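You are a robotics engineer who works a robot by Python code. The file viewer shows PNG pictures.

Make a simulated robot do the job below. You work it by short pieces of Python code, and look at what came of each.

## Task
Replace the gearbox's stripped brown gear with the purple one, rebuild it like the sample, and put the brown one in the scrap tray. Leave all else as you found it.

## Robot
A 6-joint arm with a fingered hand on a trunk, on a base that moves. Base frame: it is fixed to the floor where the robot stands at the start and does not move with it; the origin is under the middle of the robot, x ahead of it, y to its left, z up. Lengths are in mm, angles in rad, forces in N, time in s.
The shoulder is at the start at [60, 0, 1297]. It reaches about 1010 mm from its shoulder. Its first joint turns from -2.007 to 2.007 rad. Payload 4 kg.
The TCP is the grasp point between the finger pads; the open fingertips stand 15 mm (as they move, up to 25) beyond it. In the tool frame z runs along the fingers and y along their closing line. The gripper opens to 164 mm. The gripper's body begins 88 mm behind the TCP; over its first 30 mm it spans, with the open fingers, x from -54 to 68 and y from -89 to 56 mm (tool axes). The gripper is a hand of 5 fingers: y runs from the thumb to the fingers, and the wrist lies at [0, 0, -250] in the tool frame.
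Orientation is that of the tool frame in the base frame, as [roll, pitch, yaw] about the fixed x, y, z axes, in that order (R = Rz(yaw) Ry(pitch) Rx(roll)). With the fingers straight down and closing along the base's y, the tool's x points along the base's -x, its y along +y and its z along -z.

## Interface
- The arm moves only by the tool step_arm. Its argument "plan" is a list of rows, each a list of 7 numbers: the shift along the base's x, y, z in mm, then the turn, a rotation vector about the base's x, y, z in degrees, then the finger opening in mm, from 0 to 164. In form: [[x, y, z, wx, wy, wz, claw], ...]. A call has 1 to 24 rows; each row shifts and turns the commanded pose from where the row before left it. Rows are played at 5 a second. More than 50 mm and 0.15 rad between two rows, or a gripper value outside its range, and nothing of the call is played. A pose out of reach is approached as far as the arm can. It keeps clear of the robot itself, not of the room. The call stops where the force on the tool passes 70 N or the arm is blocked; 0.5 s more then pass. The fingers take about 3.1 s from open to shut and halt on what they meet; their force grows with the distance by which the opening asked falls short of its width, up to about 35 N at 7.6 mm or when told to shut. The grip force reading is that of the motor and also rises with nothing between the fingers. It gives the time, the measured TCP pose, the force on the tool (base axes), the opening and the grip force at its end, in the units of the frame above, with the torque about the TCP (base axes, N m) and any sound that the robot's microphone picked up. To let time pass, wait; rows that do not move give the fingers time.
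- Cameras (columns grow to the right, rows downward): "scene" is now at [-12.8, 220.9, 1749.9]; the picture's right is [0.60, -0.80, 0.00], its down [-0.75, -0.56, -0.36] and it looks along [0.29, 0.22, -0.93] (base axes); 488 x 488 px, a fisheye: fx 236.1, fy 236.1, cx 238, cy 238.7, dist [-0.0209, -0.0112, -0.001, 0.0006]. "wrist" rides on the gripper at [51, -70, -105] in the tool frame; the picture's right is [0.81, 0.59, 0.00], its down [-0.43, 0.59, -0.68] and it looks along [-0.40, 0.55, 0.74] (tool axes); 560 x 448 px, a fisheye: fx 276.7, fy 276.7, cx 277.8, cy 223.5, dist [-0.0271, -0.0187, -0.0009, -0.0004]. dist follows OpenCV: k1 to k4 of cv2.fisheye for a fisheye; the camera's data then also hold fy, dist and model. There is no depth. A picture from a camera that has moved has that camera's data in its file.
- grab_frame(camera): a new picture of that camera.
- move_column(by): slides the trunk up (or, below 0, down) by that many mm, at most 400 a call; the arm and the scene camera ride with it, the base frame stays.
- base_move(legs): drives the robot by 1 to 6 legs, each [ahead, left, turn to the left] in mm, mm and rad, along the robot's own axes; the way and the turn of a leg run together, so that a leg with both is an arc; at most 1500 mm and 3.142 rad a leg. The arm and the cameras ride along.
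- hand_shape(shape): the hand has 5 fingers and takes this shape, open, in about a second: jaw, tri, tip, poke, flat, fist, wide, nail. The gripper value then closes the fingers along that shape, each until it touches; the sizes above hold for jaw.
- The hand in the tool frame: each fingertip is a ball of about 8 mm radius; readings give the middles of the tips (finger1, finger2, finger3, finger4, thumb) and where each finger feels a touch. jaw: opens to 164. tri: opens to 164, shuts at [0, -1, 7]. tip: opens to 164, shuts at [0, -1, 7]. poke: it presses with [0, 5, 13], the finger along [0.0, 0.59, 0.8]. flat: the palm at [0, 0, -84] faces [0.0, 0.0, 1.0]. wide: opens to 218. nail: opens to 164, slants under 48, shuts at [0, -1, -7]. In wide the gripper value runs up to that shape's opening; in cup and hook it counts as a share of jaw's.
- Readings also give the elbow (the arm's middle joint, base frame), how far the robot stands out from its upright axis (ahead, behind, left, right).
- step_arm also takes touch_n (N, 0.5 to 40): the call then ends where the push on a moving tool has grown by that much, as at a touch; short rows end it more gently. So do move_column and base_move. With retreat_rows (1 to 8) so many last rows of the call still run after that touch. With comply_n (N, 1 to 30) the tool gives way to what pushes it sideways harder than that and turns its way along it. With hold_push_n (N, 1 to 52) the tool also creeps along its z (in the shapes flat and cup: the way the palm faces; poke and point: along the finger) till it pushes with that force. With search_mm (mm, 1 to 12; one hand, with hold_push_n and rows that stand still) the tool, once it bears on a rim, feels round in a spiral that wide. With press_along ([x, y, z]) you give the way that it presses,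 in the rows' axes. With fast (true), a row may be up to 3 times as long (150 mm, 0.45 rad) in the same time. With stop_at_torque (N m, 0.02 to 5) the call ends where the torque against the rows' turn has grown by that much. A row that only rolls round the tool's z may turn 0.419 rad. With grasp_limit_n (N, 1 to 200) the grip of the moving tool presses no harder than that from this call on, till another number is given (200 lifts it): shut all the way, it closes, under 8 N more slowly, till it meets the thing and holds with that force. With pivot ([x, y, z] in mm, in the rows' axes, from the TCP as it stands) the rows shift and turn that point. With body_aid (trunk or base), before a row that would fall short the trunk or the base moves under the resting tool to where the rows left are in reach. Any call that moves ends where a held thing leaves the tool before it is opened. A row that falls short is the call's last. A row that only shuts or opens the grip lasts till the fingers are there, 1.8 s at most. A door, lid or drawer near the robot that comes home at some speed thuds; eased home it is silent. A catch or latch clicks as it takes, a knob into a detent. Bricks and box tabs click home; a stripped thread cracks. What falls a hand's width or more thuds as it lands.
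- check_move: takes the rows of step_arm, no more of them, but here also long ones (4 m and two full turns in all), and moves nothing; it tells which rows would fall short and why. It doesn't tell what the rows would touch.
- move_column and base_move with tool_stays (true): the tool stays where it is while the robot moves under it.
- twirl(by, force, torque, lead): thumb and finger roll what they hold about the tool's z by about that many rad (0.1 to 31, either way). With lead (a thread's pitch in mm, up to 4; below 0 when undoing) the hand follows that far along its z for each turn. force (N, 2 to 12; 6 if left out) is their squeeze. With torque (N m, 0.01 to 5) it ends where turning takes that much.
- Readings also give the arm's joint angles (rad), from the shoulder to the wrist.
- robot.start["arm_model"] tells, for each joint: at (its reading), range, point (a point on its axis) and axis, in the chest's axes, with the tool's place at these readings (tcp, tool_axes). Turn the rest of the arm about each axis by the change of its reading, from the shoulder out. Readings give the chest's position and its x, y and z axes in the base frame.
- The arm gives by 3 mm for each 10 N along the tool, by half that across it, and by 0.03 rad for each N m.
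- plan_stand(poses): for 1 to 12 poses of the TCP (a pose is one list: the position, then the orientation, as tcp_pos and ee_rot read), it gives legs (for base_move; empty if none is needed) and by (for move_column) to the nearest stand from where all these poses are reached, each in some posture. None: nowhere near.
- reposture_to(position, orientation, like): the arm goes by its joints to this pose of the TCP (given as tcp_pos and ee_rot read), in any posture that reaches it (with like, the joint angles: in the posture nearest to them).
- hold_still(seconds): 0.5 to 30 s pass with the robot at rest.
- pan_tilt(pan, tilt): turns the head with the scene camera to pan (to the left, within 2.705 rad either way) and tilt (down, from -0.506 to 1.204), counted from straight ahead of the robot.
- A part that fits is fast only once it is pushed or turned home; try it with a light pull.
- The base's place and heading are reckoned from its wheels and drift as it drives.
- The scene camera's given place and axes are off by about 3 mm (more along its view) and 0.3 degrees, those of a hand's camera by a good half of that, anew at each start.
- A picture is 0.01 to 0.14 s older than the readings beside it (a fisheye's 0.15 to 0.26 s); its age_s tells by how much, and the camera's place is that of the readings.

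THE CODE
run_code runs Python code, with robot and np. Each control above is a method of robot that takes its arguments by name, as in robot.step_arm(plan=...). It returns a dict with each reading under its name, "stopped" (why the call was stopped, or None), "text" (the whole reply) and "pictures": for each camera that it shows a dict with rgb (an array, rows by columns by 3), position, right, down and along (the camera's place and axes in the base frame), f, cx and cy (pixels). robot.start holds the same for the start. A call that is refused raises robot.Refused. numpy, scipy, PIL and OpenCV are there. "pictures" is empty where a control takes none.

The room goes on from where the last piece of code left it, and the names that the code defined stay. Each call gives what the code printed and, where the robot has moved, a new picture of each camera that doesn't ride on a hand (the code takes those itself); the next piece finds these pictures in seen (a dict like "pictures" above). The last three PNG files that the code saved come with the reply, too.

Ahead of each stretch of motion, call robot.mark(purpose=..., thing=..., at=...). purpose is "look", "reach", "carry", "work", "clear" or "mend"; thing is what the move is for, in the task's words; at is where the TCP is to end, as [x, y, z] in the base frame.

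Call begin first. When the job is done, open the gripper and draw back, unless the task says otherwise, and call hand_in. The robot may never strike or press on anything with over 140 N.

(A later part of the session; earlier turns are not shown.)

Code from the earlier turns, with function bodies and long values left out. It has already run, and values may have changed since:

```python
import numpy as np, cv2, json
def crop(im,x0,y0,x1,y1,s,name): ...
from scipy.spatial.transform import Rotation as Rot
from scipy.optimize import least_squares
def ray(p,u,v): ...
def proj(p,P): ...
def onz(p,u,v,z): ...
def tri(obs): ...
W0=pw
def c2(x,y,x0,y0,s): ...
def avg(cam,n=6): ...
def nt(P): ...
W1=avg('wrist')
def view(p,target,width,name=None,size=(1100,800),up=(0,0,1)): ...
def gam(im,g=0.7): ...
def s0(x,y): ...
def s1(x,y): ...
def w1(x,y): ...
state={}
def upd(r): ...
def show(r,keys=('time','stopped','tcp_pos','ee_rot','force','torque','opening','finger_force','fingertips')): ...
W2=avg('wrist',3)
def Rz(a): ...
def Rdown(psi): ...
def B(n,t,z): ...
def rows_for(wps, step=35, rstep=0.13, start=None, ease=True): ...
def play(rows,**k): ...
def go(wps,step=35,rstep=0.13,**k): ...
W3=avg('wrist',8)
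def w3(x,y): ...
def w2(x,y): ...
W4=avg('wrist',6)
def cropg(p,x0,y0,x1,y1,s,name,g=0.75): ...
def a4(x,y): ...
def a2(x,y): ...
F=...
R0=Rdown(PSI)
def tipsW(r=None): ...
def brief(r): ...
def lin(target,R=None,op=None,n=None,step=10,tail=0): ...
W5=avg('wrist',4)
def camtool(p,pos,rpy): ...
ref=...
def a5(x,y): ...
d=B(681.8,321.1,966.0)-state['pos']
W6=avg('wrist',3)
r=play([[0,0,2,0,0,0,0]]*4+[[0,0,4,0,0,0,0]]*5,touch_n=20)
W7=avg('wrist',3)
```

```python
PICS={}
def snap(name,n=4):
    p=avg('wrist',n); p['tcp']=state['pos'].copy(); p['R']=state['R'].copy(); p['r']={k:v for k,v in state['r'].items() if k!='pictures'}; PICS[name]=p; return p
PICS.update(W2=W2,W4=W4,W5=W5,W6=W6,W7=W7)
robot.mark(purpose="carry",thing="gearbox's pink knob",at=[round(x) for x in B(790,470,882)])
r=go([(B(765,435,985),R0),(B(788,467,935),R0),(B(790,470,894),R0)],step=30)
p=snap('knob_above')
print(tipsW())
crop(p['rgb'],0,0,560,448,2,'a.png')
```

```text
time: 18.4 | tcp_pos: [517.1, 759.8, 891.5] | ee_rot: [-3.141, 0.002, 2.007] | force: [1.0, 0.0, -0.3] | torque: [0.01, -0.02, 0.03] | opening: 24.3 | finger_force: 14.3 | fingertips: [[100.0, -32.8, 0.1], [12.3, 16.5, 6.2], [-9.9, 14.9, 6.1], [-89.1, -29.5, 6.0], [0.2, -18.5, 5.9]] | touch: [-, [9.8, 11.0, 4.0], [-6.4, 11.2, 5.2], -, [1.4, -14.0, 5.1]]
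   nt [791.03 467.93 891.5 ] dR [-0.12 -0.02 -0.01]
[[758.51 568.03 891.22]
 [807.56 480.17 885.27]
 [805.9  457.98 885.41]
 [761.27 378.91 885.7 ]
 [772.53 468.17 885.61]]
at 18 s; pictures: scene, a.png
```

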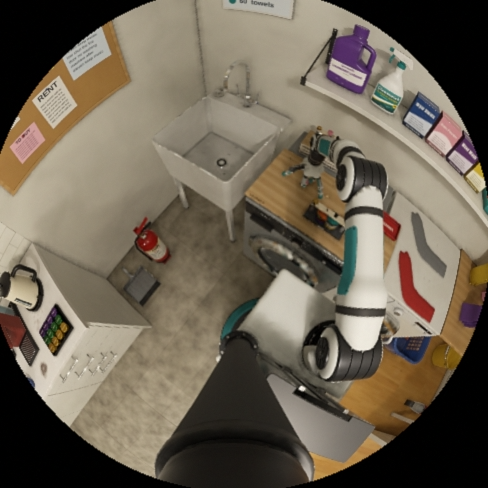

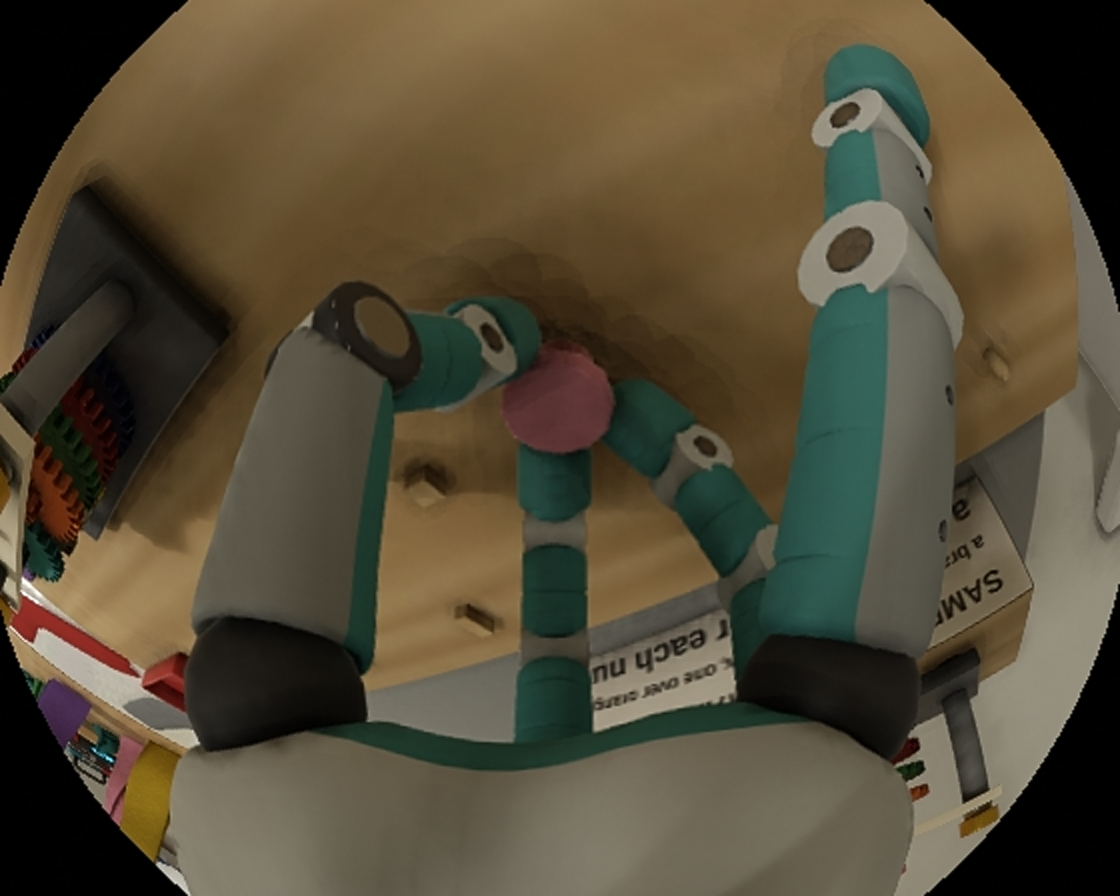

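```python
r=play([[0,0,-3,0,0,0,0]]*2+[[0,0,-1.5,0,0,0,0]]*8,touch_n=2.5)
print(r['stopped']); print(tipsW())
p=snap('knob_down')
cropg(p,180,90,420,300,4,'a.png')
```

```text
time: 20.6 | tcp_pos: [516.6, 761.1, 881.6] | ee_rot: [3.141, 0.0, 2.007] | force: [-0.2, -0.3, -0.4] | torque: [0.0, -0.01, 0.03] | opening: 23.3 | finger_force: 13.0 | fingertips: [[100.0, -32.8, 0.1], [9.0, 11.5, 4.1], [-8.5, 12.1, 3.8], [-89.1, -29.5, 6.0], [0.1, -14.6, 3.1]] | touch: [-, [5.4, 6.4, 4.3], [-4.0, 8.0, 4.4], -, [-0.7, -8.0, 3.3]] | stopped in row 9: the force on the tool changed by as much as was asked; the commanded pose now lies on the row's line, as far along as the tool got
   nt [791.13 469.32 881.6 ] dR [ 0.01 -0.03 -0.01]
stopped in row 9: the force on the tool changed by as much as was asked; the commanded pose now lies on the row's line, as far along as the tool got
[[758.61 569.42 881.48]
 [802.66 478.29 877.51]
 [803.21 460.79 877.81]
 [761.38 380.31 875.58]
 [776.53 469.46 878.49]]
at 21 s; pictures: scene, a.png
```

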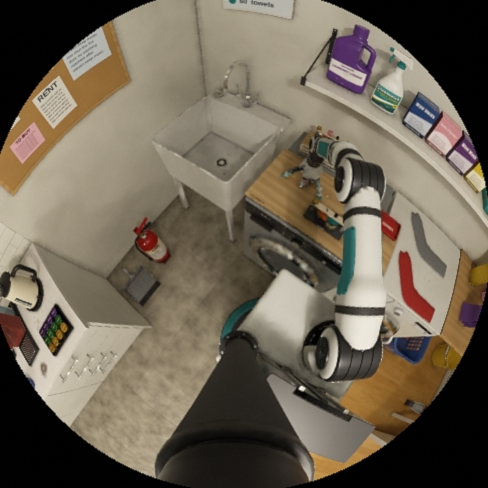

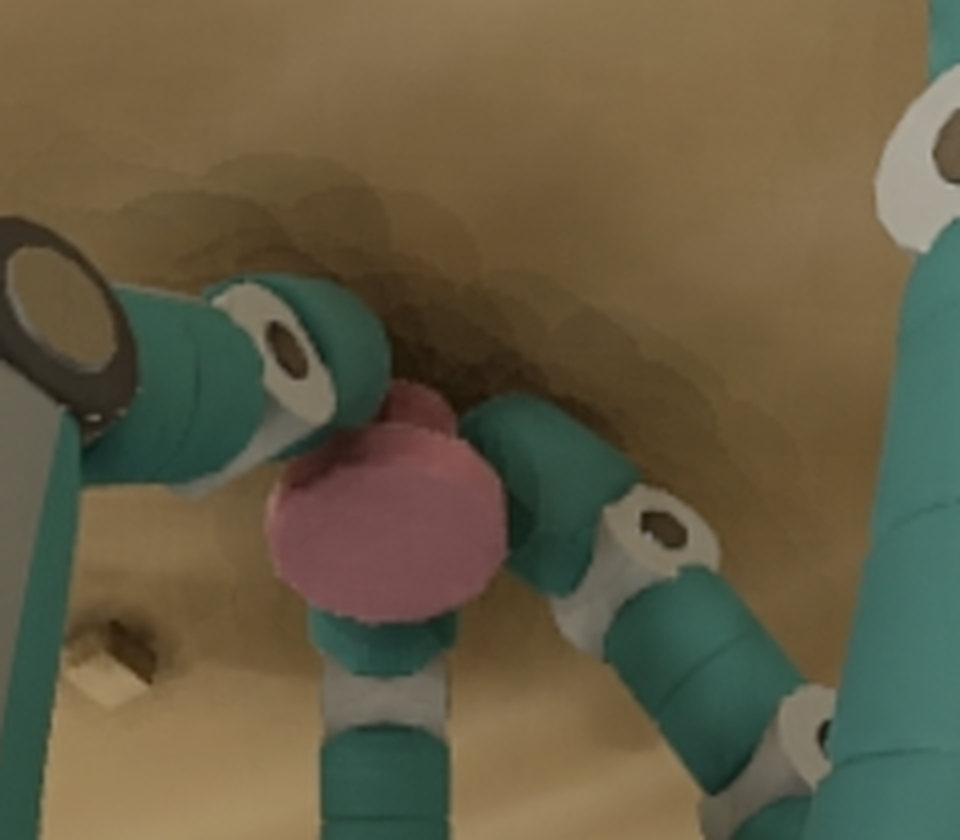

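```python
r=play([[0,0,-2,0,0,0,0]]*3+[[0,0,-1.2,0,0,0,0]]*3,touch_n=2.5)
print(r['stopped']); print(tipsW())
p=snap('knob_down2')
cropg(p,180,90,420,300,4,'a.png')
```

```text
time: 22.3 | tcp_pos: [516.9, 761.0, 875.8] | ee_rot: [3.141, 0.0, 2.007] | force: [0.3, -1.0, 0.7] | torque: [0.02, -0.01, 0.02] | opening: 22.0 | finger_force: 19.8 | fingertips: [[100.0, -32.8, 0.1], [7.6, 11.2, 3.7], [-9.1, 11.0, 3.6], [-89.1, -29.5, 6.0], [-0.6, -12.6, 4.5]] | touch: [-, [5.3, 7.6, 5.1], [-4.7, 8.6, 4.1], -, [-1.4, -8.6, 3.5]] | stopped in row 6: the force on the tool changed by as much as was asked; the commanded pose now lies on the row's line, as far along as the tool got
   nt [791.36 469.1  875.8 ] dR [ 0.01 -0.03 -0.01]
stopped in row 6: the force on the tool changed by as much as was asked; the commanded pose now lies on the row's line, as far along as the tool got
[[758.84 569.2  875.68]
 [802.58 476.67 872.11]
 [802.33 459.97 872.21]
 [761.61 380.09 869.78]
 [778.76 468.54 871.29]]
at 22 s; pictures: scene, a.png
```

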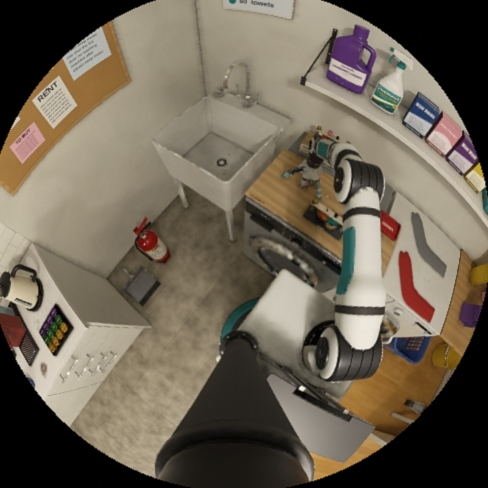

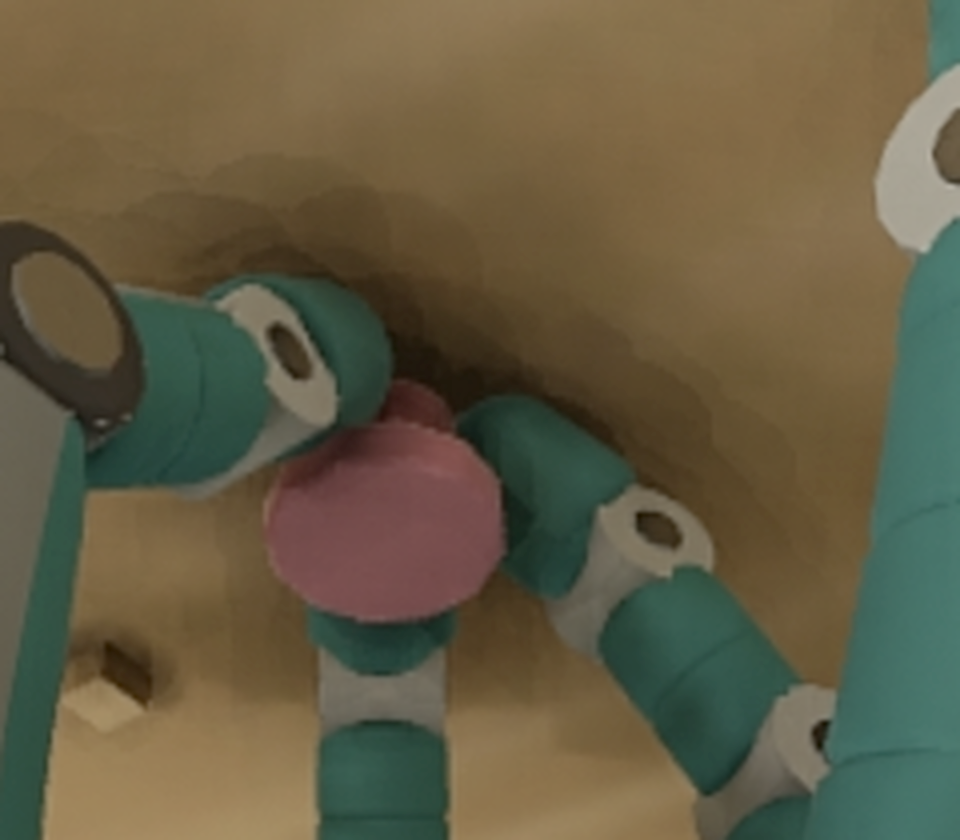

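```python
robot.mark(purpose="clear",thing="gearbox's pink knob",at=[517,761,876])
r=play([[0,0,0,0,0,0,o] for o in (14,18,22,26,30,34,39,44,44)])
print(tipsW())
p=snap('knob_rel')
cropg(p,180,90,420,300,4,'a.png')
```

```text
time: 25.2 | tcp_pos: [517.1, 761.5, 876.2] | ee_rot: [3.141, 0.0, 2.007] | force: [-0.5, 0.5, -0.5] | mean force: [-0.09, 0.02, 2.67] | torque: [0.0, -0.01, 0.01] | opening: 44.3 | finger_force: 0.0 | fingertips: [[108.7, -35.3, -7.0], [16.4, 22.4, 3.9], [-15.3, 20.7, 4.8], [-111.1, -35.8, -9.1], [0.4, -23.1, 3.4]]
   nt [791.75 469.47 876.2 ] dR [ 0.01 -0.03 -0.01]
[[756.76 578.27 883.18]
 [814.2  485.81 872.31]
 [812.41 454.11 871.41]
 [755.63 358.47 885.28]
 [768.65 469.94 872.79]]
at 25 s; pictures: scene, a.png
```

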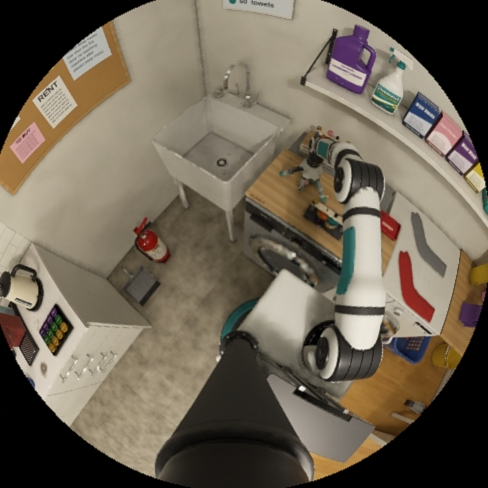

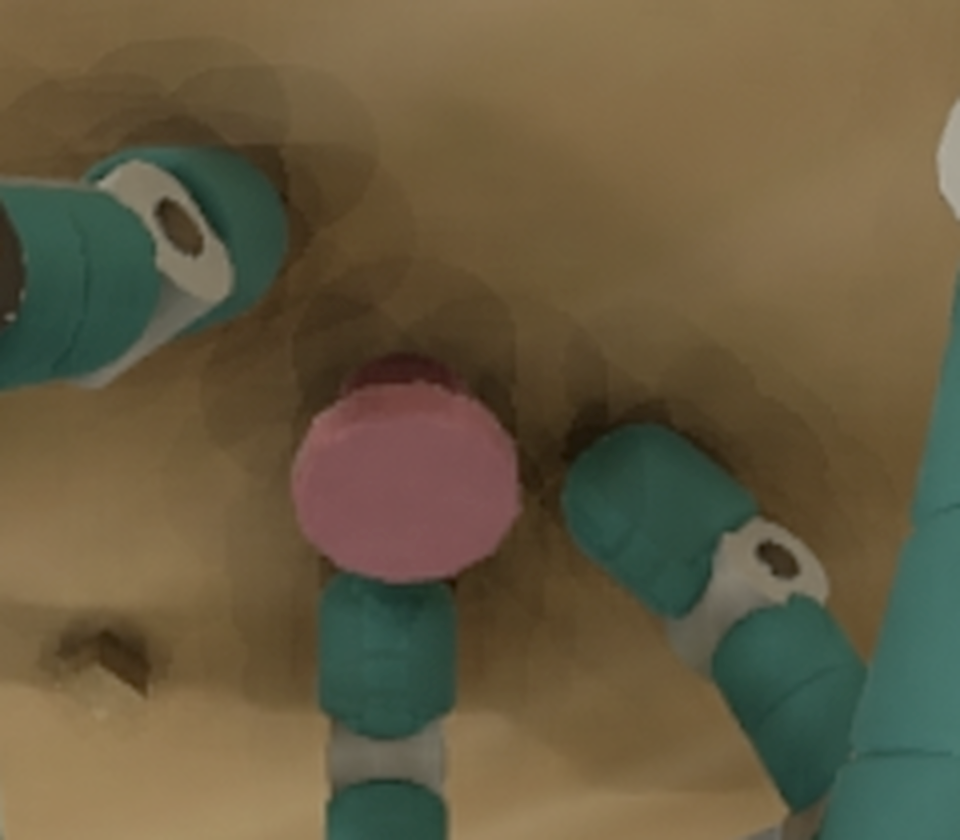

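```python
KNOB=nt(onz(p,*c2(407,497,180,90,4),881.3)); print('knob at',KNOB)
tgt=B(681.5,278.3,960)
robot.mark(purpose="reach",thing="gearbox's black cap",at=[round(x) for x in tgt])
rows=rows_for([(state['pos']+[0,0,35],R0,46),(B(765,435,987),R0,42),(B(695,300,990),R0,36),(B(681.5,278.3,976),R0,36)],step=30)
rows+=[[0,0,-6,0,0,0,36],[0,0,-6,0,0,0,36],[0,0,-4,0,0,0,36]]
r=play(rows)
p=snap('cap_pre'); print(tipsW())
cropg(p,180,90,460,300,4,'a.png')
```

```text
knob at [792.56 473.26 881.3 ]
time: 28.5 | tcp_pos: [495.8, 541.1, 959.7] | ee_rot: [3.141, 0.0, 2.007] | force: [0.3, -0.3, 0.9] | torque: [0.0, 0.0, 0.02] | opening: 35.5 | finger_force: 0.0 | fingertips: [[112.6, -36.1, -11.1], [16.6, 21.3, 7.3], [-15.6, 20.8, 6.8], [-113.2, -37.4, -11.6], [-0.2, -26.3, 7.7]]
   nt [678.79 279.03 959.7 ] dR [ 0.01 -0.03 -0.01]
[[643.   391.73 970.78]
 [700.14 295.57 952.41]
 [699.54 263.37 952.91]
 [641.06 165.94 971.28]
 [652.49 278.9  951.98]]
at 28 s; pictures: scene, a.png
```

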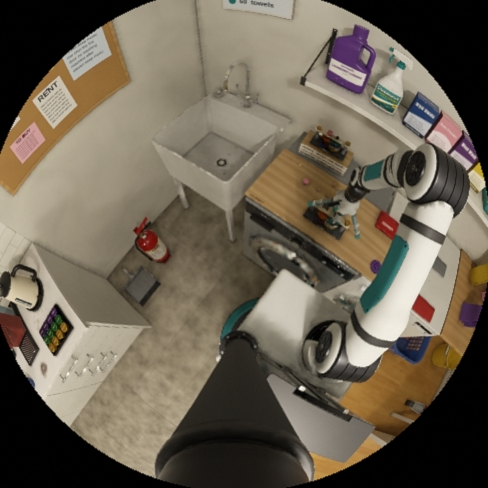

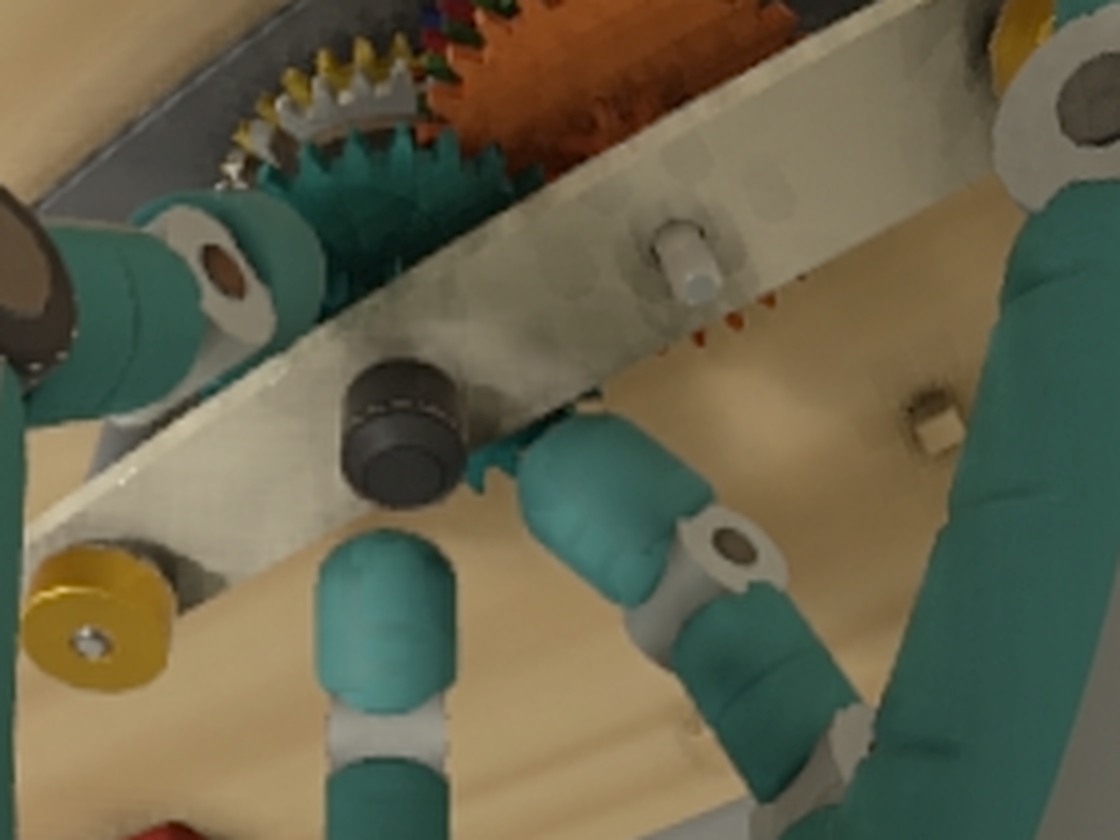

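```python
def attach(p,pos,rpy): p['tcp']=np.array(pos,float); p['R']=Rot.from_euler('xyz',rpy).as_matrix()
attach(W1,[507.9,456.4,1039.2],[-3.138,0,-2.702]); attach(W2,[508.2,456.3,1038.3],[-3.139,0,-2.702]); attach(W3,[587.7,792.1,981.6],[2.826,0.219,2.604]); attach(W4,[483.4,580.4,1013.4],[-3.139,0.002,2.014]); attach(W5,[481.3,580.6,966.4],[3.14,-0.004,2.005])
attach(W6,[480.5,579.2,964.7],[3.14,-0.004,2.005]); attach(W7,[479.8,580.0,993.1],[3.14,-0.004,2.005]); attach(W0,[514.8,67.1,1038.1],[-3.139,-0.001,3.141])
PICS.update(W0=W0,W1=W1,W3=W3)
def Mof(p): return np.array([p['right'],p['down'],p['along']]).T
cs=np.array([p['R'].T@(p['position']-p['tcp']) for p in PICS.values()]); print(cs.mean(0),cs.std(0))
C0=cs.mean(0); M0=Rot.from_matrix([p['R'].T@Mof(p) for p in PICS.values()]).mean().as_matrix(); print(M0.round(4).tolist())
OBS=[]
def ob(pic,lm,x,y,x0,y0,s): OBS.append((pic,lm,*c2(x,y,x0,y0,s)))
for k,o in F.items():
    for p_,u,v in o:
        if p_ is W2: OBS.append(('W2',k,u,v))
        elif p_ is W4: OBS.append(('W4',k,u,v))
        else: OBS.append(('W5',k,u,v))
ob('W6','studL',992,251,180,90,5); ob('W6','black',196,714,180,90,5); ob('W6','cube2',977,611,180,90,5); ob('W6','pink',493,570,180,90,5)
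ob('W7','studL',906,148,180,90,5); ob('W7','cube2',940,525,180,90,5)
ob('cap_pre','black',404,472,180,90,4); ob('cap_pre','studR',89,642,180,90,4); ob('cap_pre','cube2',940,433,180,90,4)
ob('W3','cube2',232,67,0,0,2); ob('W3','cube1',356,36,0,0,2); ob('W4','cube1',804,326,0,0,2); ob('W2','cube1',340,1192,225,95,7)
ob('knob_down2','cube1',104,703,180,90,4); ob('knob_above','cube1',426,493,0,0,2); ob('knob_above','baseFL',84,186,0,0,2)
ob('knob_above','baseBL',222,334,0,0,2); ob('W2','baseBR',47,357,225,95,7); ob('knob_above','baseBR',86,536,0,0,2)
def fused(p):
    # mean of the two noisy readings of the tool's pose
    Rc=Mof(p)@M0.T; R=Rot.from_matrix([Rc,p['R']]).mean().as_matrix()
    return (p['tcp']+p['position']-R@C0)/2,R
CAL=np.zeros(6)
def camfor(p,T,R,cal=None):
    cal=CAL if cal is None else cal
    M=R@Rot.from_rotvec(cal[3:]/1000).as_matrix()@M0
    q=dict(p); q['position']=T+R@(C0+cal[:3]); q['right'],q['down'],q['along']=M[:,0],M[:,1],M[:,2]; return q
TOOLOBS=[('W7',np.array([0.3,0.2,3.0]),np.array([0.5,0.5,1.5]),*c2(496,568,180,90,5))]
LM={}; POSE={}
def bundle(verbose=True):
    global CAL
    cnt={}
    for o in OBS: cnt[o[1]]=cnt.get(o[1],0)+1
    lms=[k for k in cnt if cnt[k]>1]; obs=[o for o in OBS if o[1] in lms]; pics=sorted({o[0] for o in obs})
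    X0=[LM[k] if k in LM else tri([(PICS[o[0]],o[2],o[3]) for o in obs if o[1]==k])[0] for k in lms]
    Fz={k:fused(PICS[k]) for k in pics}
    x0=np.r_[CAL,np.zeros(6*len(pics)),np.ravel(X0),np.ravel([o[1] for o in TOOLOBS])]
    def unpack(x):
        cal=x[:6]; d=x[6:6+6*len(pics)].reshape(-1,6); X=x[6+6*len(pics):].reshape(-1,3)
        poses={k:(Fz[k][0]+d[i,:3],Rot.from_rotvec(d[i,3:]/1000).as_matrix()@Fz[k][1]) for i,k in enumerate(pics)}
        return cal,d,X,poses
    def f(x):
        cal,d,X,poses=unpack(x)
        cams={k:camfor(PICS[k],*poses[k],cal) for k in pics}
        res=[cal[:3]/1.5,cal[3:]/3,(d[:,:3]/0.45).ravel(),(d[:,3:]/1.2).ravel()]
        for o in obs: res.append((proj(cams[o[0]],X[lms.index(o[1])])-[o[2],o[3]])/0.35)
        for i,o in enumerate(TOOLOBS):
            Y=X[len(lms)+i]; res.append((Y-o[1])/o[2]); res.append((proj(camfor(PICS[o[0]],np.zeros(3),np.eye(3),cal),Y)-[o[3],o[4]])/0.35)
        return np.concatenate(res)
    s=least_squares(f,x0,loss='soft_l1',f_scale=2)
    CAL,d,X,poses=unpack(s.x); POSE.update(poses)
    for i,k in enumerate(lms): LM[k]=X[i]
    if verbose:
        print('cal',CAL,'cost',s.cost,'tool pts',X[len(lms):])
        for k in lms: print(k,nt(LM[k]),[ (o[0],np.round(proj(camfor(PICS[o[0]],*POSE[o[0]]),LM[k])-[o[2],o[3]],1).tolist()) for o in obs if o[1]==k])
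        for i,k in enumerate(pics): print(k,nt(POSE[k][0]),d[i])
bundle()
```

```text
[  50.92  -68.56 -104.17] [1.09 0.67 0.82]
[[0.8088, -0.4329, -0.398], [0.5881, 0.5948, 0.548], [-0.0005, -0.6773, 0.7357]]
cal [ 0.45 -1.3  -1.99 -1.11 -0.29 -3.63] cost 61.93178725637377 tool pts [[1.07 0.72 2.83]]
studR [681.04 221.9  958.09] [('W4', [-0.1, -0.0]), ('W2', [0.3, -0.5]), ('cap_pre', [0.3, 0.3])]
studL [681.99 379.78 956.76] [('W4', [-0.1, -0.3]), ('W2', [-0.3, 0.3]), ('W5', [-0.2, -0.0]), ('W6', [-0.1, 0.1]), ('W7', [0.3, -0.1])]
pink [681.57 322.05 963.39] [('W4', [-0.2, 0.4]), ('W2', [0.1, 0.0]), ('W5', [0.2, -0.2]), ('W6', [-0.0, -0.0])]
black [681.82 279.12 957.93] [('W4', [0.5, -0.1]), ('W2', [-0.4, 0.6]), ('W5', [-0.1, 0.0]), ('W6', [-0.1, 0.1]), ('cap_pre', [-0.3, -0.3])]
baseFR [642.4  205.5  872.61] [('W4', [-0.0, -0.0]), ('W2', [-0.0, 0.0])]
baseFL [642.38 395.43 868.62] [('W4', [0.4, 0.5]), ('W2', [0.0, -0.7]), ('knob_above', [-0.4, -0.3])]
brFR [669.02 208.13 944.99] [('W4', [-0.3, -0.4]), ('W2', [-0.4, 0.3])]
brFL [670.5  393.79 939.49] [('W4', [0.2, -0.2]), ('W2', [0.4, -0.4]), ('W5', [-0.0, 0.3])]
cube2 [807.29 351.21 869.33] [('W4', [-0.4, -0.3]), ('W2', [-0.2, 0.5]), ('W5', [0.1, -0.1]), ('W6', [0.2, -0.2]), ('W7', [-0.1, 0.1]), ('cap_pre', [-0.1, 0.2]), ('W3', [0.0, 0.1])]
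cube1 [807.9  401.02 869.85] [('W3', [-0.3, -0.3]), ('W4', [0.2, 0.9]), ('W2', [-0.1, 0.4]), ('knob_down2', [0.3, -0.1]), ('knob_above', [-0.1, -0.4])]
baseBR [716.96 205.94 877.96] [('W2', [2.3, -0.6]), ('knob_above', [0.9, 2.0])]
W2 [ 653.35  196.92 1038.66] [-0.4  -0.    0.12  0.46  0.3   0.21]
W3 [867.59 465.94 981.42] [-0.16 -1.28  0.07 -0.67  0.13  0.1 ]
W4 [ 684.28  319.6  1013.33] [ 0.    0.39 -0.06  0.94 -0.42 -1.97]
W5 [681.91 320.58 965.17] [ 0.11 -0.17 -0.55 -0.04  0.06 -0.08]
W6 [681.76 320.57 964.68] [ 0.24 -0.41  0.22  0.06  0.23  0.21]
W7 [681.06 321.32 994.19] [-0.03  0.98  0.21  0.19 -0.1  -0.24]
cap_pre [679.22 278.34 959.51] [ 0.32 -0.4   0.04 -0.18 -0.36  0.02]
knob_above [791.36 468.09 891.66] [-0.2   0.01  0.17 -0.95  0.32  1.73]
knob_down2 [791.9  470.4  875.18] [ 0.11  0.83 -0.29  0.13  0.08  0.23]
at 28 s; pictures: none, as the robot has not moved
```

```python
OBS=[o for o in OBS if not (o[0]=='knob_above' and o[1]=='baseBR')]
robot.mark(purpose="work",thing="gearbox's black cap",at=[498,541,985])
d=B(1.9,-0.2,-0.5)
r=play([[*d,0,0,0,30],[0,0,0,0,0,0,24],[0,0,0,0,0,0,0],[0,0,0,0,0,0,0],[0,0,0,0,0,0,0]],grasp_limit_n=20)
p=snap('cap_grip'); print(tipsW())
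cropg(p,180,90,460,300,4,'a.png')
```

```text
time: 30.6 | tcp_pos: [499.5, 542.0, 958.7] | ee_rot: [3.141, 0.0, 2.007] | force: [-0.1, -2.2, -0.1] | mean force: [-0.36, -0.34, -0.16] | torque: [-0.03, 0.01, -0.02] | opening: 22.2 | finger_force: 14.8 | fingertips: [[99.8, -32.2, -0.9], [8.0, 11.6, 3.9], [-6.7, 11.2, 3.4], [-95.3, -31.3, 1.3], [0.5, -13.4, 3.4]] | touch: [-, [6.0, 6.8, 3.7], [-4.1, 6.2, 4.2], -, [0.9, -8.2, 4.1]]
   nt [682.52 278.27 958.7 ] dR [ 0.01 -0.03 -0.01]
[[650.6  378.16 959.58]
 [694.14 286.24 954.81]
 [693.7  271.54 955.31]
 [650.95 183.06 957.38]
 [669.12 278.81 955.29]]
at 31 s; pictures: scene, a.png
```

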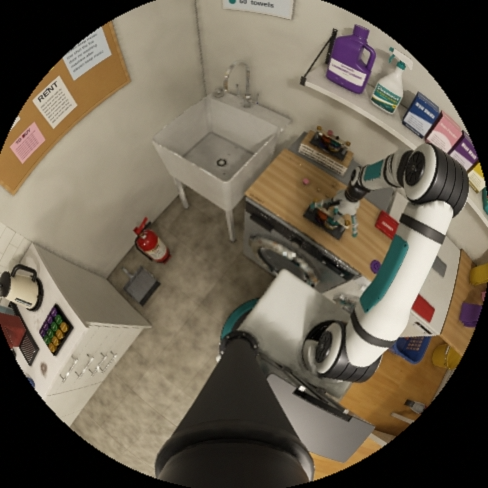

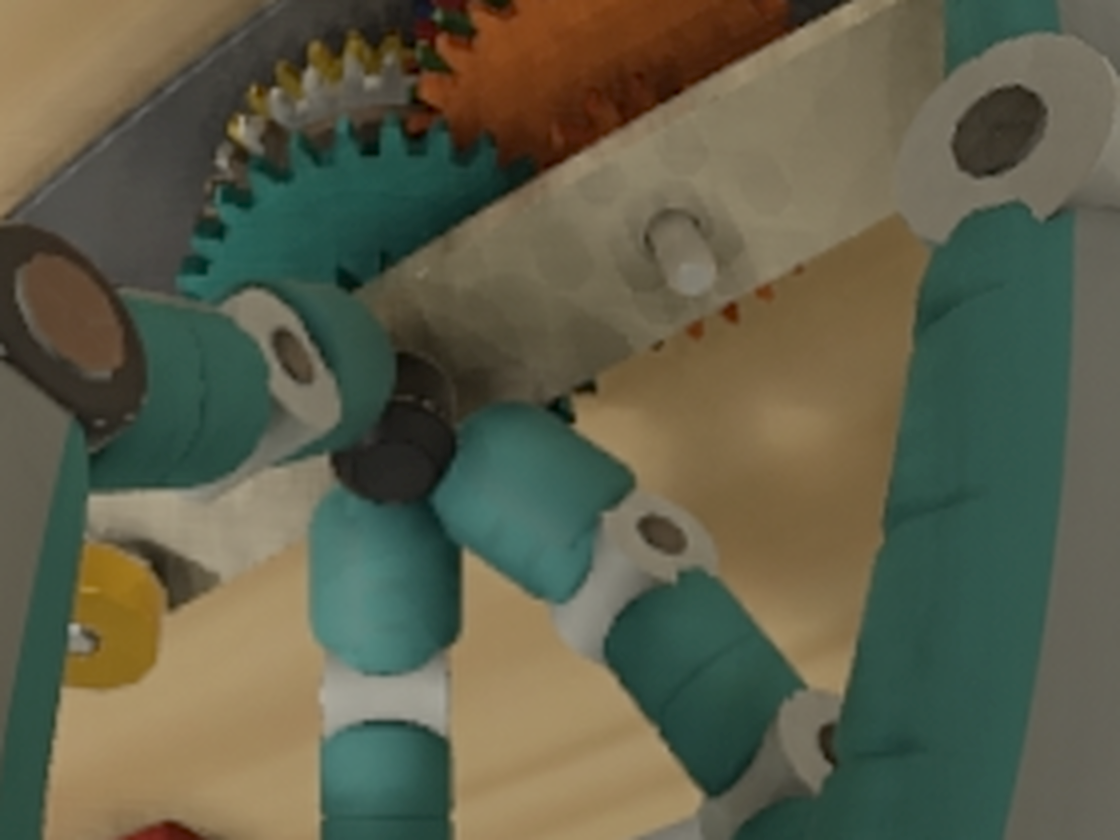

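```python
r=play([[0,0,0,0,0,0,24],[0,0,-3,0,0,0,24],[0,0,0,0,0,0,0],[0,0,0,0,0,0,0],[0,0,0,0,0,0,0]],grasp_limit_n=20)
p=snap('cap_grip2'); print(tipsW())
cropg(p,180,90,460,300,4,'a.png')
if r['finger_force']>8:
    r=play([[0,0,2,0,0,0,0]]*4+[[0,0,4,0,0,0,0]]*5,touch_n=20)
    p=snap('cap_up'); print(tipsW())
    cropg(p,180,90,460,300,4,'b.png')
```

```text
time: 32.3 | tcp_pos: [501.1, 542.5, 957.5] | ee_rot: [3.139, -0.001, 2.006] | force: [1.4, -0.9, 2.3] | mean force: [0.71, -0.16, 2.17] | torque: [0.07, -0.04, 0.01] | opening: 20.8 | finger_force: 20.3 | fingertips: [[95.3, -31.0, 2.7], [7.7, 10.9, 4.1], [-7.9, 10.5, 3.6], [-93.0, -29.8, 3.0], [0.3, -14.7, 3.9]] | touch: [-, [6.6, 8.7, 13.2], -, -, -]
   nt [684.18 278.04 957.5 ] dR [ 0.11 -0.11 -0.06]
[[653.55 373.46 954.81]
 [695.12 285.71 953.44]
 [694.66 270.11 953.92]
 [654.03 185.16 954.33]
 [669.49 278.4  953.56]]
time: 34.4 | tcp_pos: [498.5, 541.8, 983.1] | ee_rot: [3.141, -0.001, 2.006] | force: [0.1, 0.1, -0.5] | torque: [0.0, -0.04, -0.01] | opening: 17.4 | finger_force: 13.7 | fingertips: [[92.4, -30.3, 3.8], [7.9, 10.8, 4.1], [-7.2, 9.6, 2.7], [-88.6, -28.4, 5.2], [0.1, -10.8, 3.4]] | touch: [-, [6.3, 5.9, 4.2], [-2.8, 4.3, 3.5], -, [1.0, -8.3, 3.9]] | heard: pop
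   nt [681.53 278.52 983.1 ] dR [ 0.07 -0.01 -0.06]
[[651.58 371.03 979.37]
 [692.36 286.38 979.01]
 [691.1  271.28 980.4 ]
 [652.79 190.03 977.79]
 [670.73 278.66 979.69]]
at 34 s; pictures: scene, a.png, b.png
```

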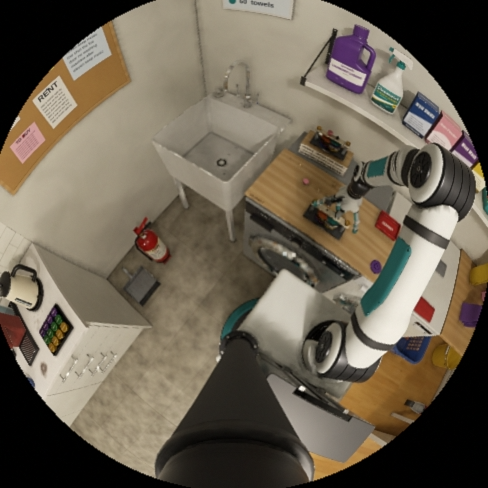

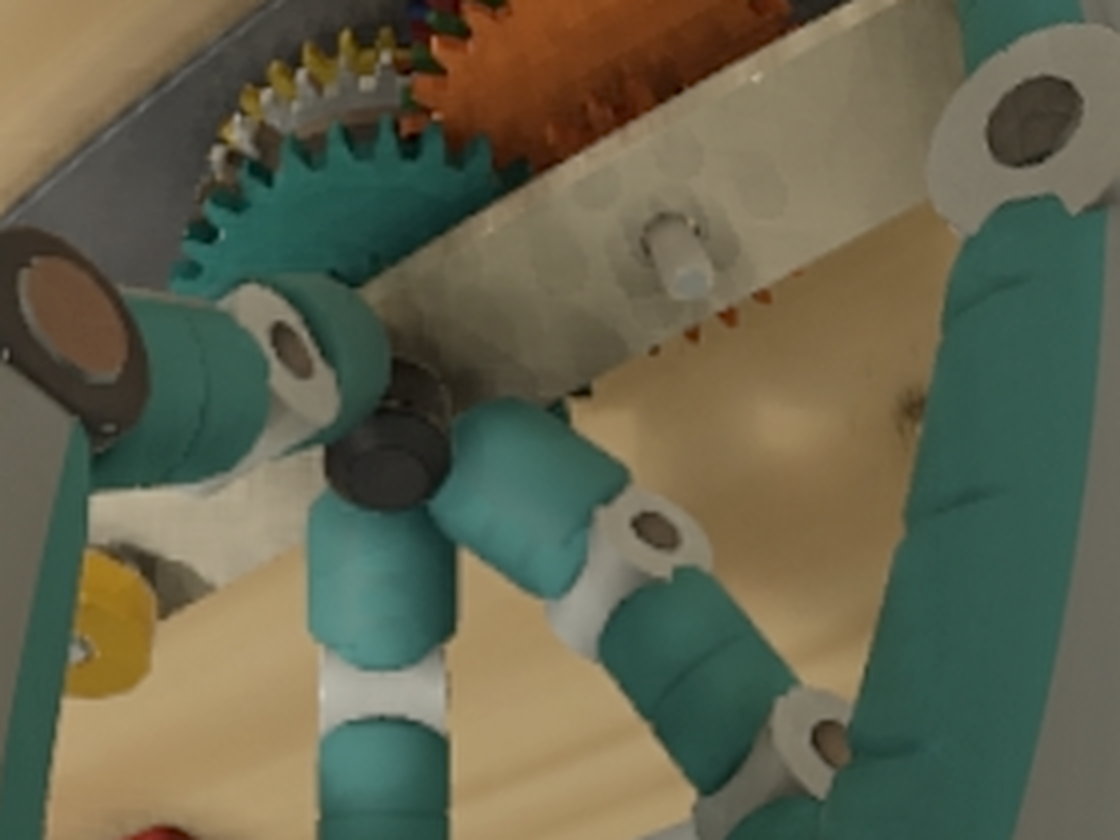

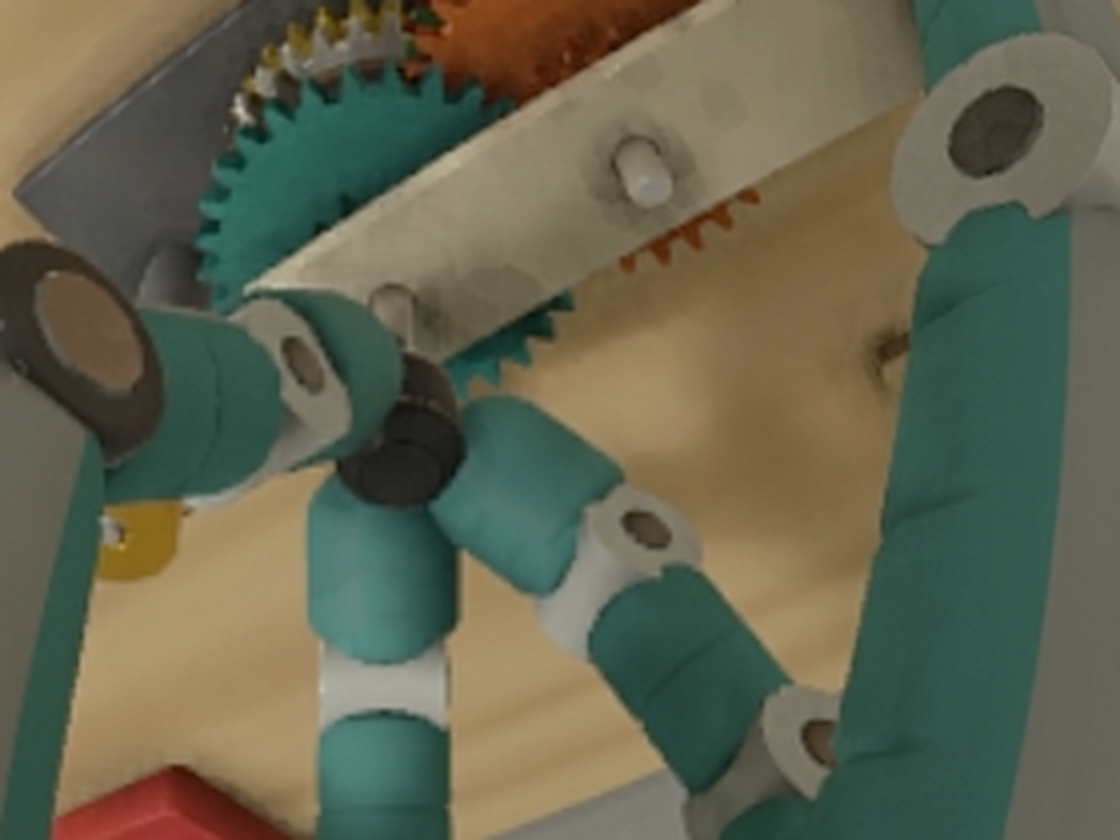

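```python
robot.mark(purpose="carry",thing="gearbox's black cap",at=[round(x) for x in B(815,235,876)])
r=go([(B(770,250,982),R0),(B(810,237,935),R0),(B(815,235,886),R0)],step=30)
r=play([[0,0,-2,0,0,0,0]]*2+[[0,0,-1,0,0,0,0]]*10,touch_n=1.8)
p=snap('cap_down'); print(tipsW())
cropg(p,180,90,460,300,4,'a.png')
```

```text
time: 36.3 | tcp_pos: [638.3, 560.8, 887.5] | ee_rot: [-3.138, 0.006, 2.006] | force: [0.3, 0.1, 0.3] | torque: [0.01, -0.03, -0.02] | opening: 17.0 | finger_force: 14.0 | fingertips: [[92.4, -30.3, 3.8], [7.9, 10.8, 4.1], [-7.1, 7.9, 4.1], [-88.6, -28.4, 5.2], [0.1, -10.8, 3.4]] | touch: [-, [6.0, 5.9, 3.5], [-3.5, 2.8, 3.7], -, [1.7, -8.0, 2.8]]
   nt [816.14 236.29 887.5 ] dR [-0.4   0.04 -0.07]
time: 39.2 | tcp_pos: [637.8, 560.3, 876.1] | ee_rot: [-3.14, 0.006, 2.006] | force: [0.2, 0.1, 0.2] | torque: [0.0, -0.01, -0.01] | opening: 16.9 | finger_force: 16.1 | fingertips: [[92.4, -30.3, 3.8], [7.8, 8.7, 4.1], [-6.7, 7.8, 3.2], [-88.6, -28.4, 5.2], [0.1, -10.8, 3.4]] | touch: [-, [6.0, 5.2, 4.6], [-2.8, 4.2, 3.2], -, [0.5, -8.8, 3.9]] | stopped in row 12: the force on the tool changed by as much as was asked; the commanded pose now lies on the row's line, as far along as the tool got
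   nt [815.48 236.05 876.1 ] dR [-0.35 -0.06 -0.06]
[[785.53 328.54 871.79]
 [824.2  243.79 871.94]
 [823.25 229.3  872.93]
 [786.73 147.53 871.48]
 [804.67 236.17 872.72]]
at 39 s; pictures: scene, a.png
```

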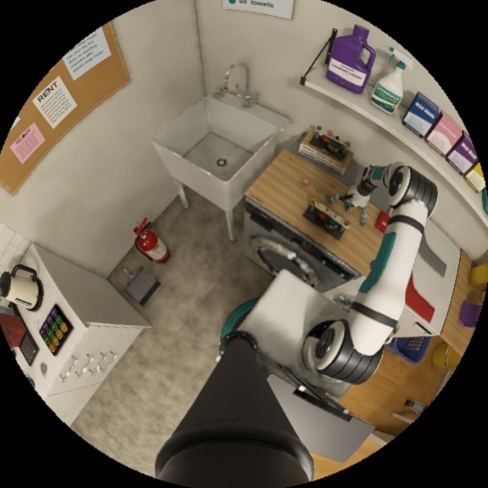

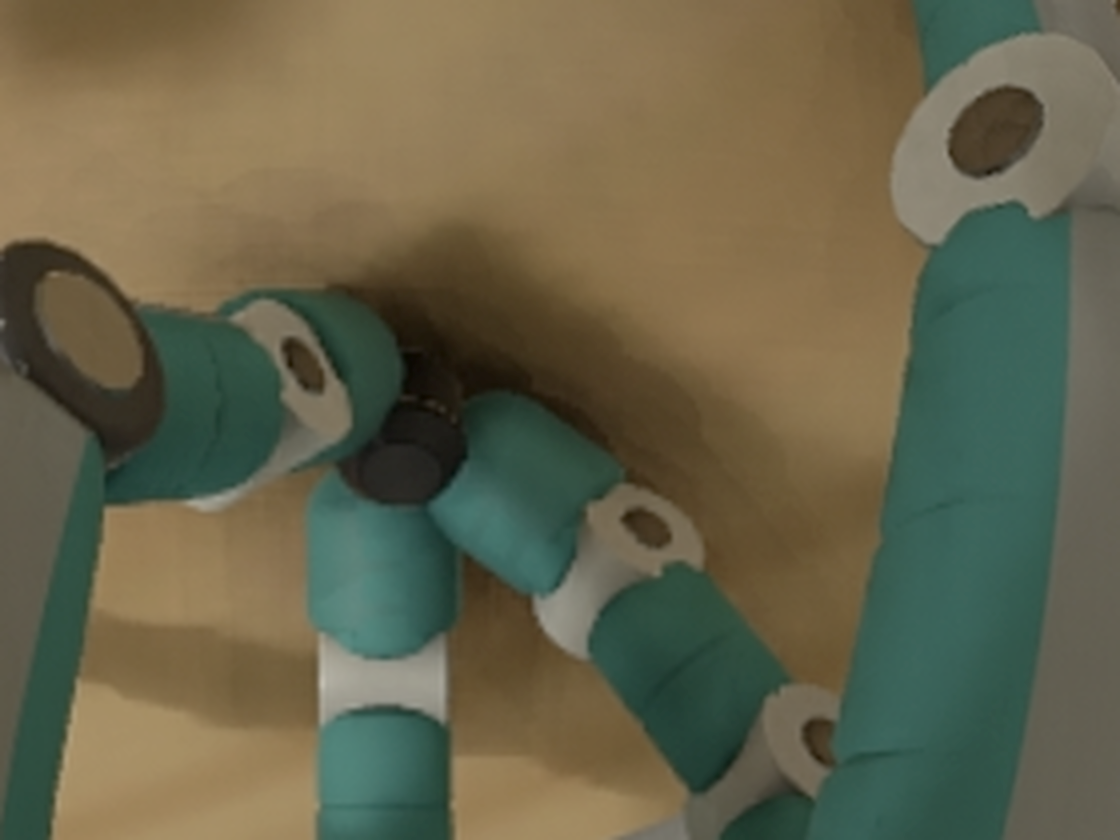

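```python
robot.mark(purpose="clear",thing="gearbox's black cap",at=[638,560,900])
r=play([[0,0,0,0,0,0,14],[0,0,0,0,0,0,18],[0,0,0.5,0,0,0,22],[0,0,1,0,0,0,27],[0,0,1,0,0,0,32],[0,0,1,0,0,0,36],[0,0,6,0,0,0,36],[0,0,10,0,0,0,40]])
p=snap('cap_rel'); print(tipsW())
cropg(p,180,90,460,300,4,'a.png')
tgt=B(680.6,221.2,961)
robot.mark(purpose="reach",thing="gearbox's right nut",at=[round(x) for x in tgt])
rows=rows_for([(B(805,234,940),R0,42),(B(765,229,984),R0,42),(B(700,222,988),R0,42),(B(680.6,221.2,977),R0,42)],step=30)
rows+=[[0,0,-6,0,0,0,42],[0,0,-6,0,0,0,42],[0,0,-4,0,0,0,42]]
r=play(rows)
p=snap('nutR_pre'); print(tipsW())
cropg(p,180,90,460,300,4,'b.png')
```

```text
time: 41.5 | tcp_pos: [639.2, 560.2, 895.1] | ee_rot: [-3.14, 0.006, 2.006] | force: [0.0, 0.7, 0.1] | torque: [0.0, -0.03, -0.04] | opening: 39.1 | finger_force: 0.1 | fingertips: [[110.1, -36.2, -7.4], [15.8, 22.6, 6.8], [-16.2, 22.0, 7.6], [-113.5, -37.1, -10.8], [-0.6, -28.0, 7.3]]
   nt [816.7  235.36 895.1 ] dR [-0.35 -0.06 -0.06]
[[780.94 345.64 901.9 ]
 [839.35 251.03 888.17]
 [838.63 219.03 887.56]
 [779.19 122.07 906.64]
 [788.69 234.83 887.85]]
time: 44.0 | tcp_pos: [521.3, 486.9, 960.4] | ee_rot: [3.14, -0.001, 2.006] | force: [0.5, 0.8, -0.5] | torque: [-0.01, -0.01, 0.0] | opening: 41.3 | finger_force: 0.1 | fingertips: [[110.6, -36.5, -8.6], [17.9, 23.4, 7.2], [-17.8, 22.9, 6.9], [-112.1, -37.0, -10.7], [-0.6, -29.4, 6.3]]
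   nt [678.83 219.13 960.4 ] dR [ 0.09 -0.06 -0.06]
[[642.74 329.86 969.05]
 [702.31 236.95 953.26]
 [701.67 201.25 953.52]
 [641.38 107.16 970.93]
 [649.44 218.65 954.05]]
at 44 s; pictures: scene, a.png, b.png
```

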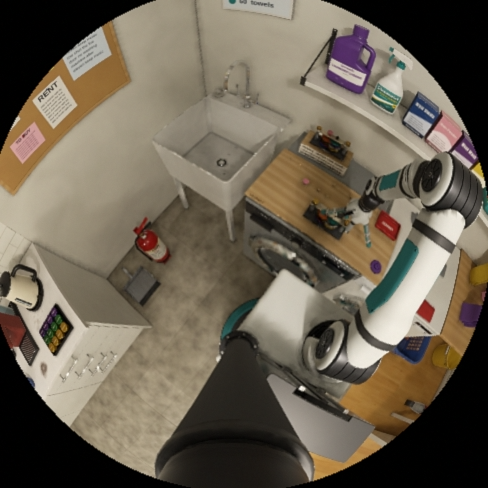

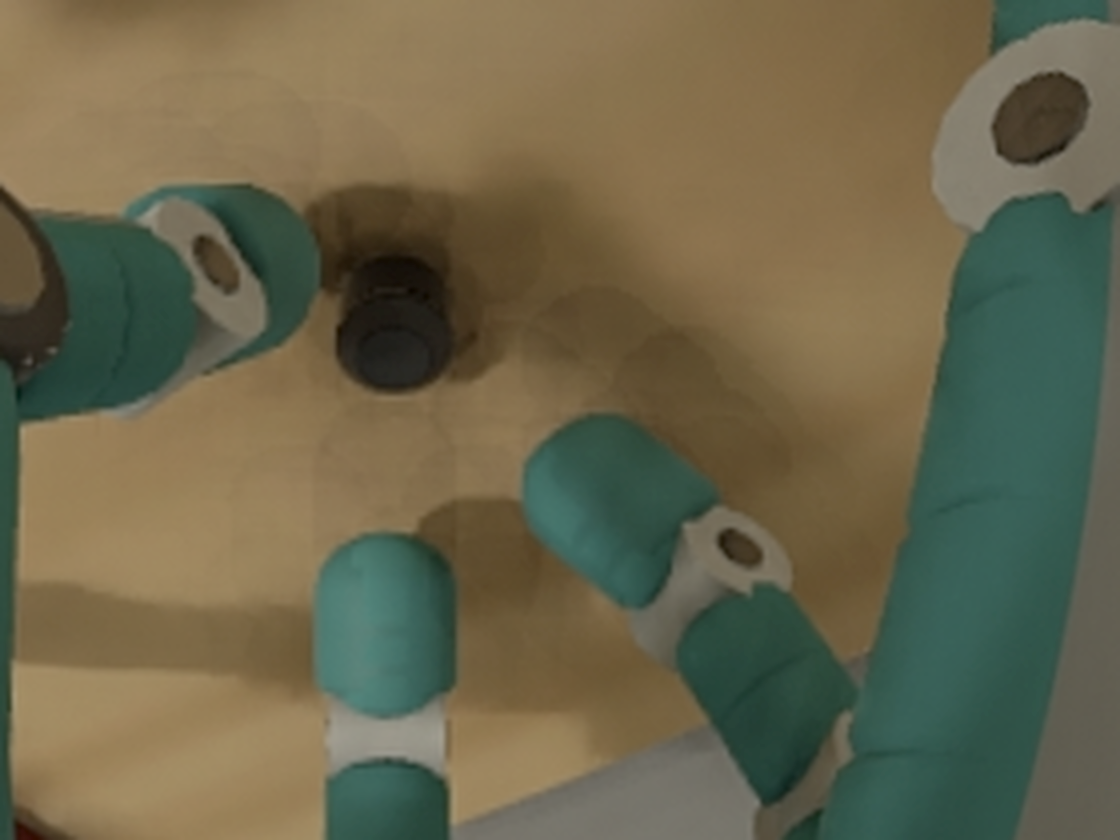

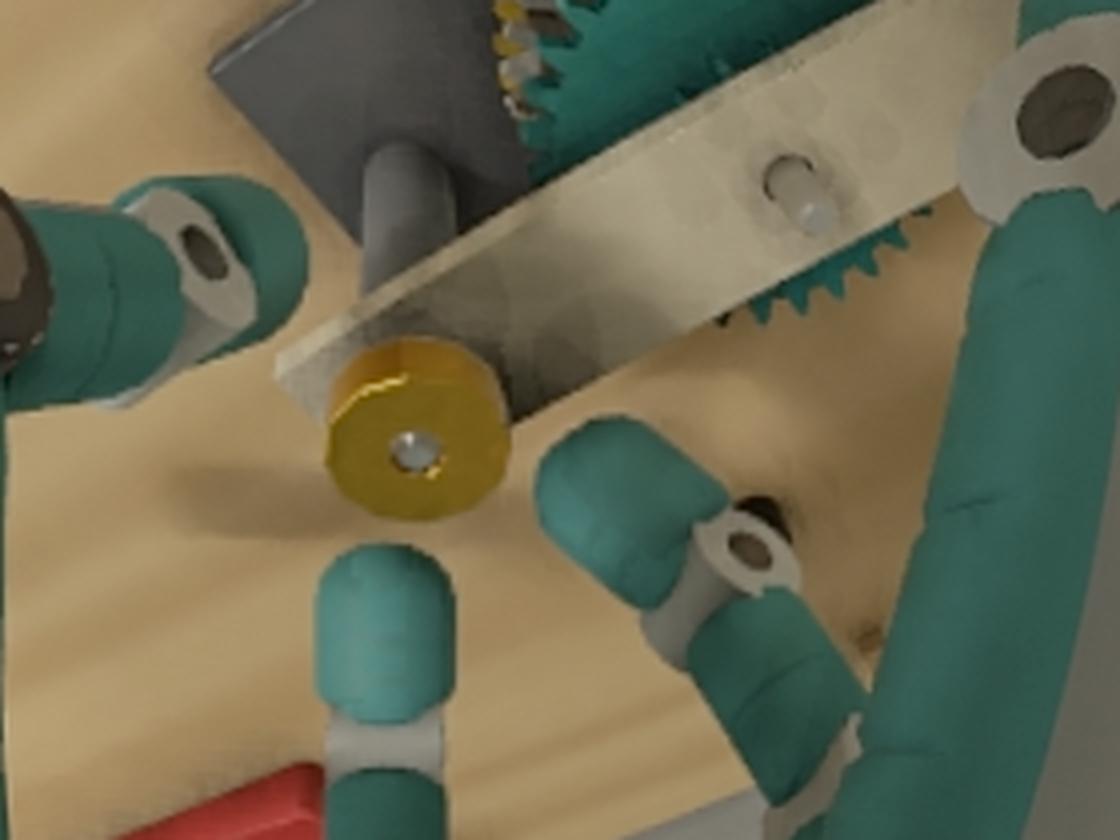

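```python
ob('nutR_pre','studR',416,452,180,90,4); ob('nutR_pre','baseFR',210,72,180,90,4); ob('nutR_pre','brFR',276,378,180,90,4); ob('nutR_pre','shR',818,218,180,90,4)
ob('cap_pre','shL',699,291,180,90,4); ob('cap_grip','shL',693,279,180,90,4); ob('cap_up','shL',653,189,180,90,4); ob('cap_up','baseFR',17,194,180,90,4); ob('cap_up','studR',114,535,180,90,4)
ob('cap_grip','black',392,467,180,90,4); ob('cap_grip','studR',82,640,180,90,4)
bundle(False)
print(CAL,{k:nt(v) for k,v in LM.items()})
def cam(name):
    p=PICS[name]; return camfor(p,*(POSE[name] if name in POSE else fused(p)))
def intool(name,x,y,x0,y0,s,zt):
    q=camfor(PICS[name],np.zeros(3),np.eye(3)); return onz(q,*c2(x,y,x0,y0,s),zt)
print(nt(POSE['nutR_pre'][0]))
print('cap parked',nt(onz(cam('cap_rel'),*c2(394,353,180,90,4),876)))
print('gripped cap',intool('cap_up',400,468,180,90,4,1),intool('cap_grip',392,467,180,90,4,1))
```

```text
[ 0.04 -0.79 -1.86 -0.38  1.26 -1.94] {'studR': array([681.58, 222.35, 958.05]), 'studL': array([682.38, 379.6 , 957.02]), 'pink': array([681.87, 322.04, 963.6 ]), 'black': array([682.1 , 279.21, 958.13]), 'baseFR': array([642.46, 205.98, 872.3 ]), 'baseFL': array([642.67, 395.77, 868.38]), 'brFR': array([669.09, 208.55, 944.58]), 'brFL': array([670.97, 393.64, 939.75]), 'cube2': array([807.36, 351.08, 869.49]), 'cube1': array([807.89, 400.8 , 869.69]), 'baseBR': array([716.96, 205.94, 877.96]), 'shL': array([677.92, 322.63, 961.53])}
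[679.2  219.5  961.28]
cap parked [813.54 239.14 876.  ]
gripped cap [0.8  1.79 1.  ] [0.09 1.08 1.  ]
at 44 s; pictures: none, as the robot has not moved
```

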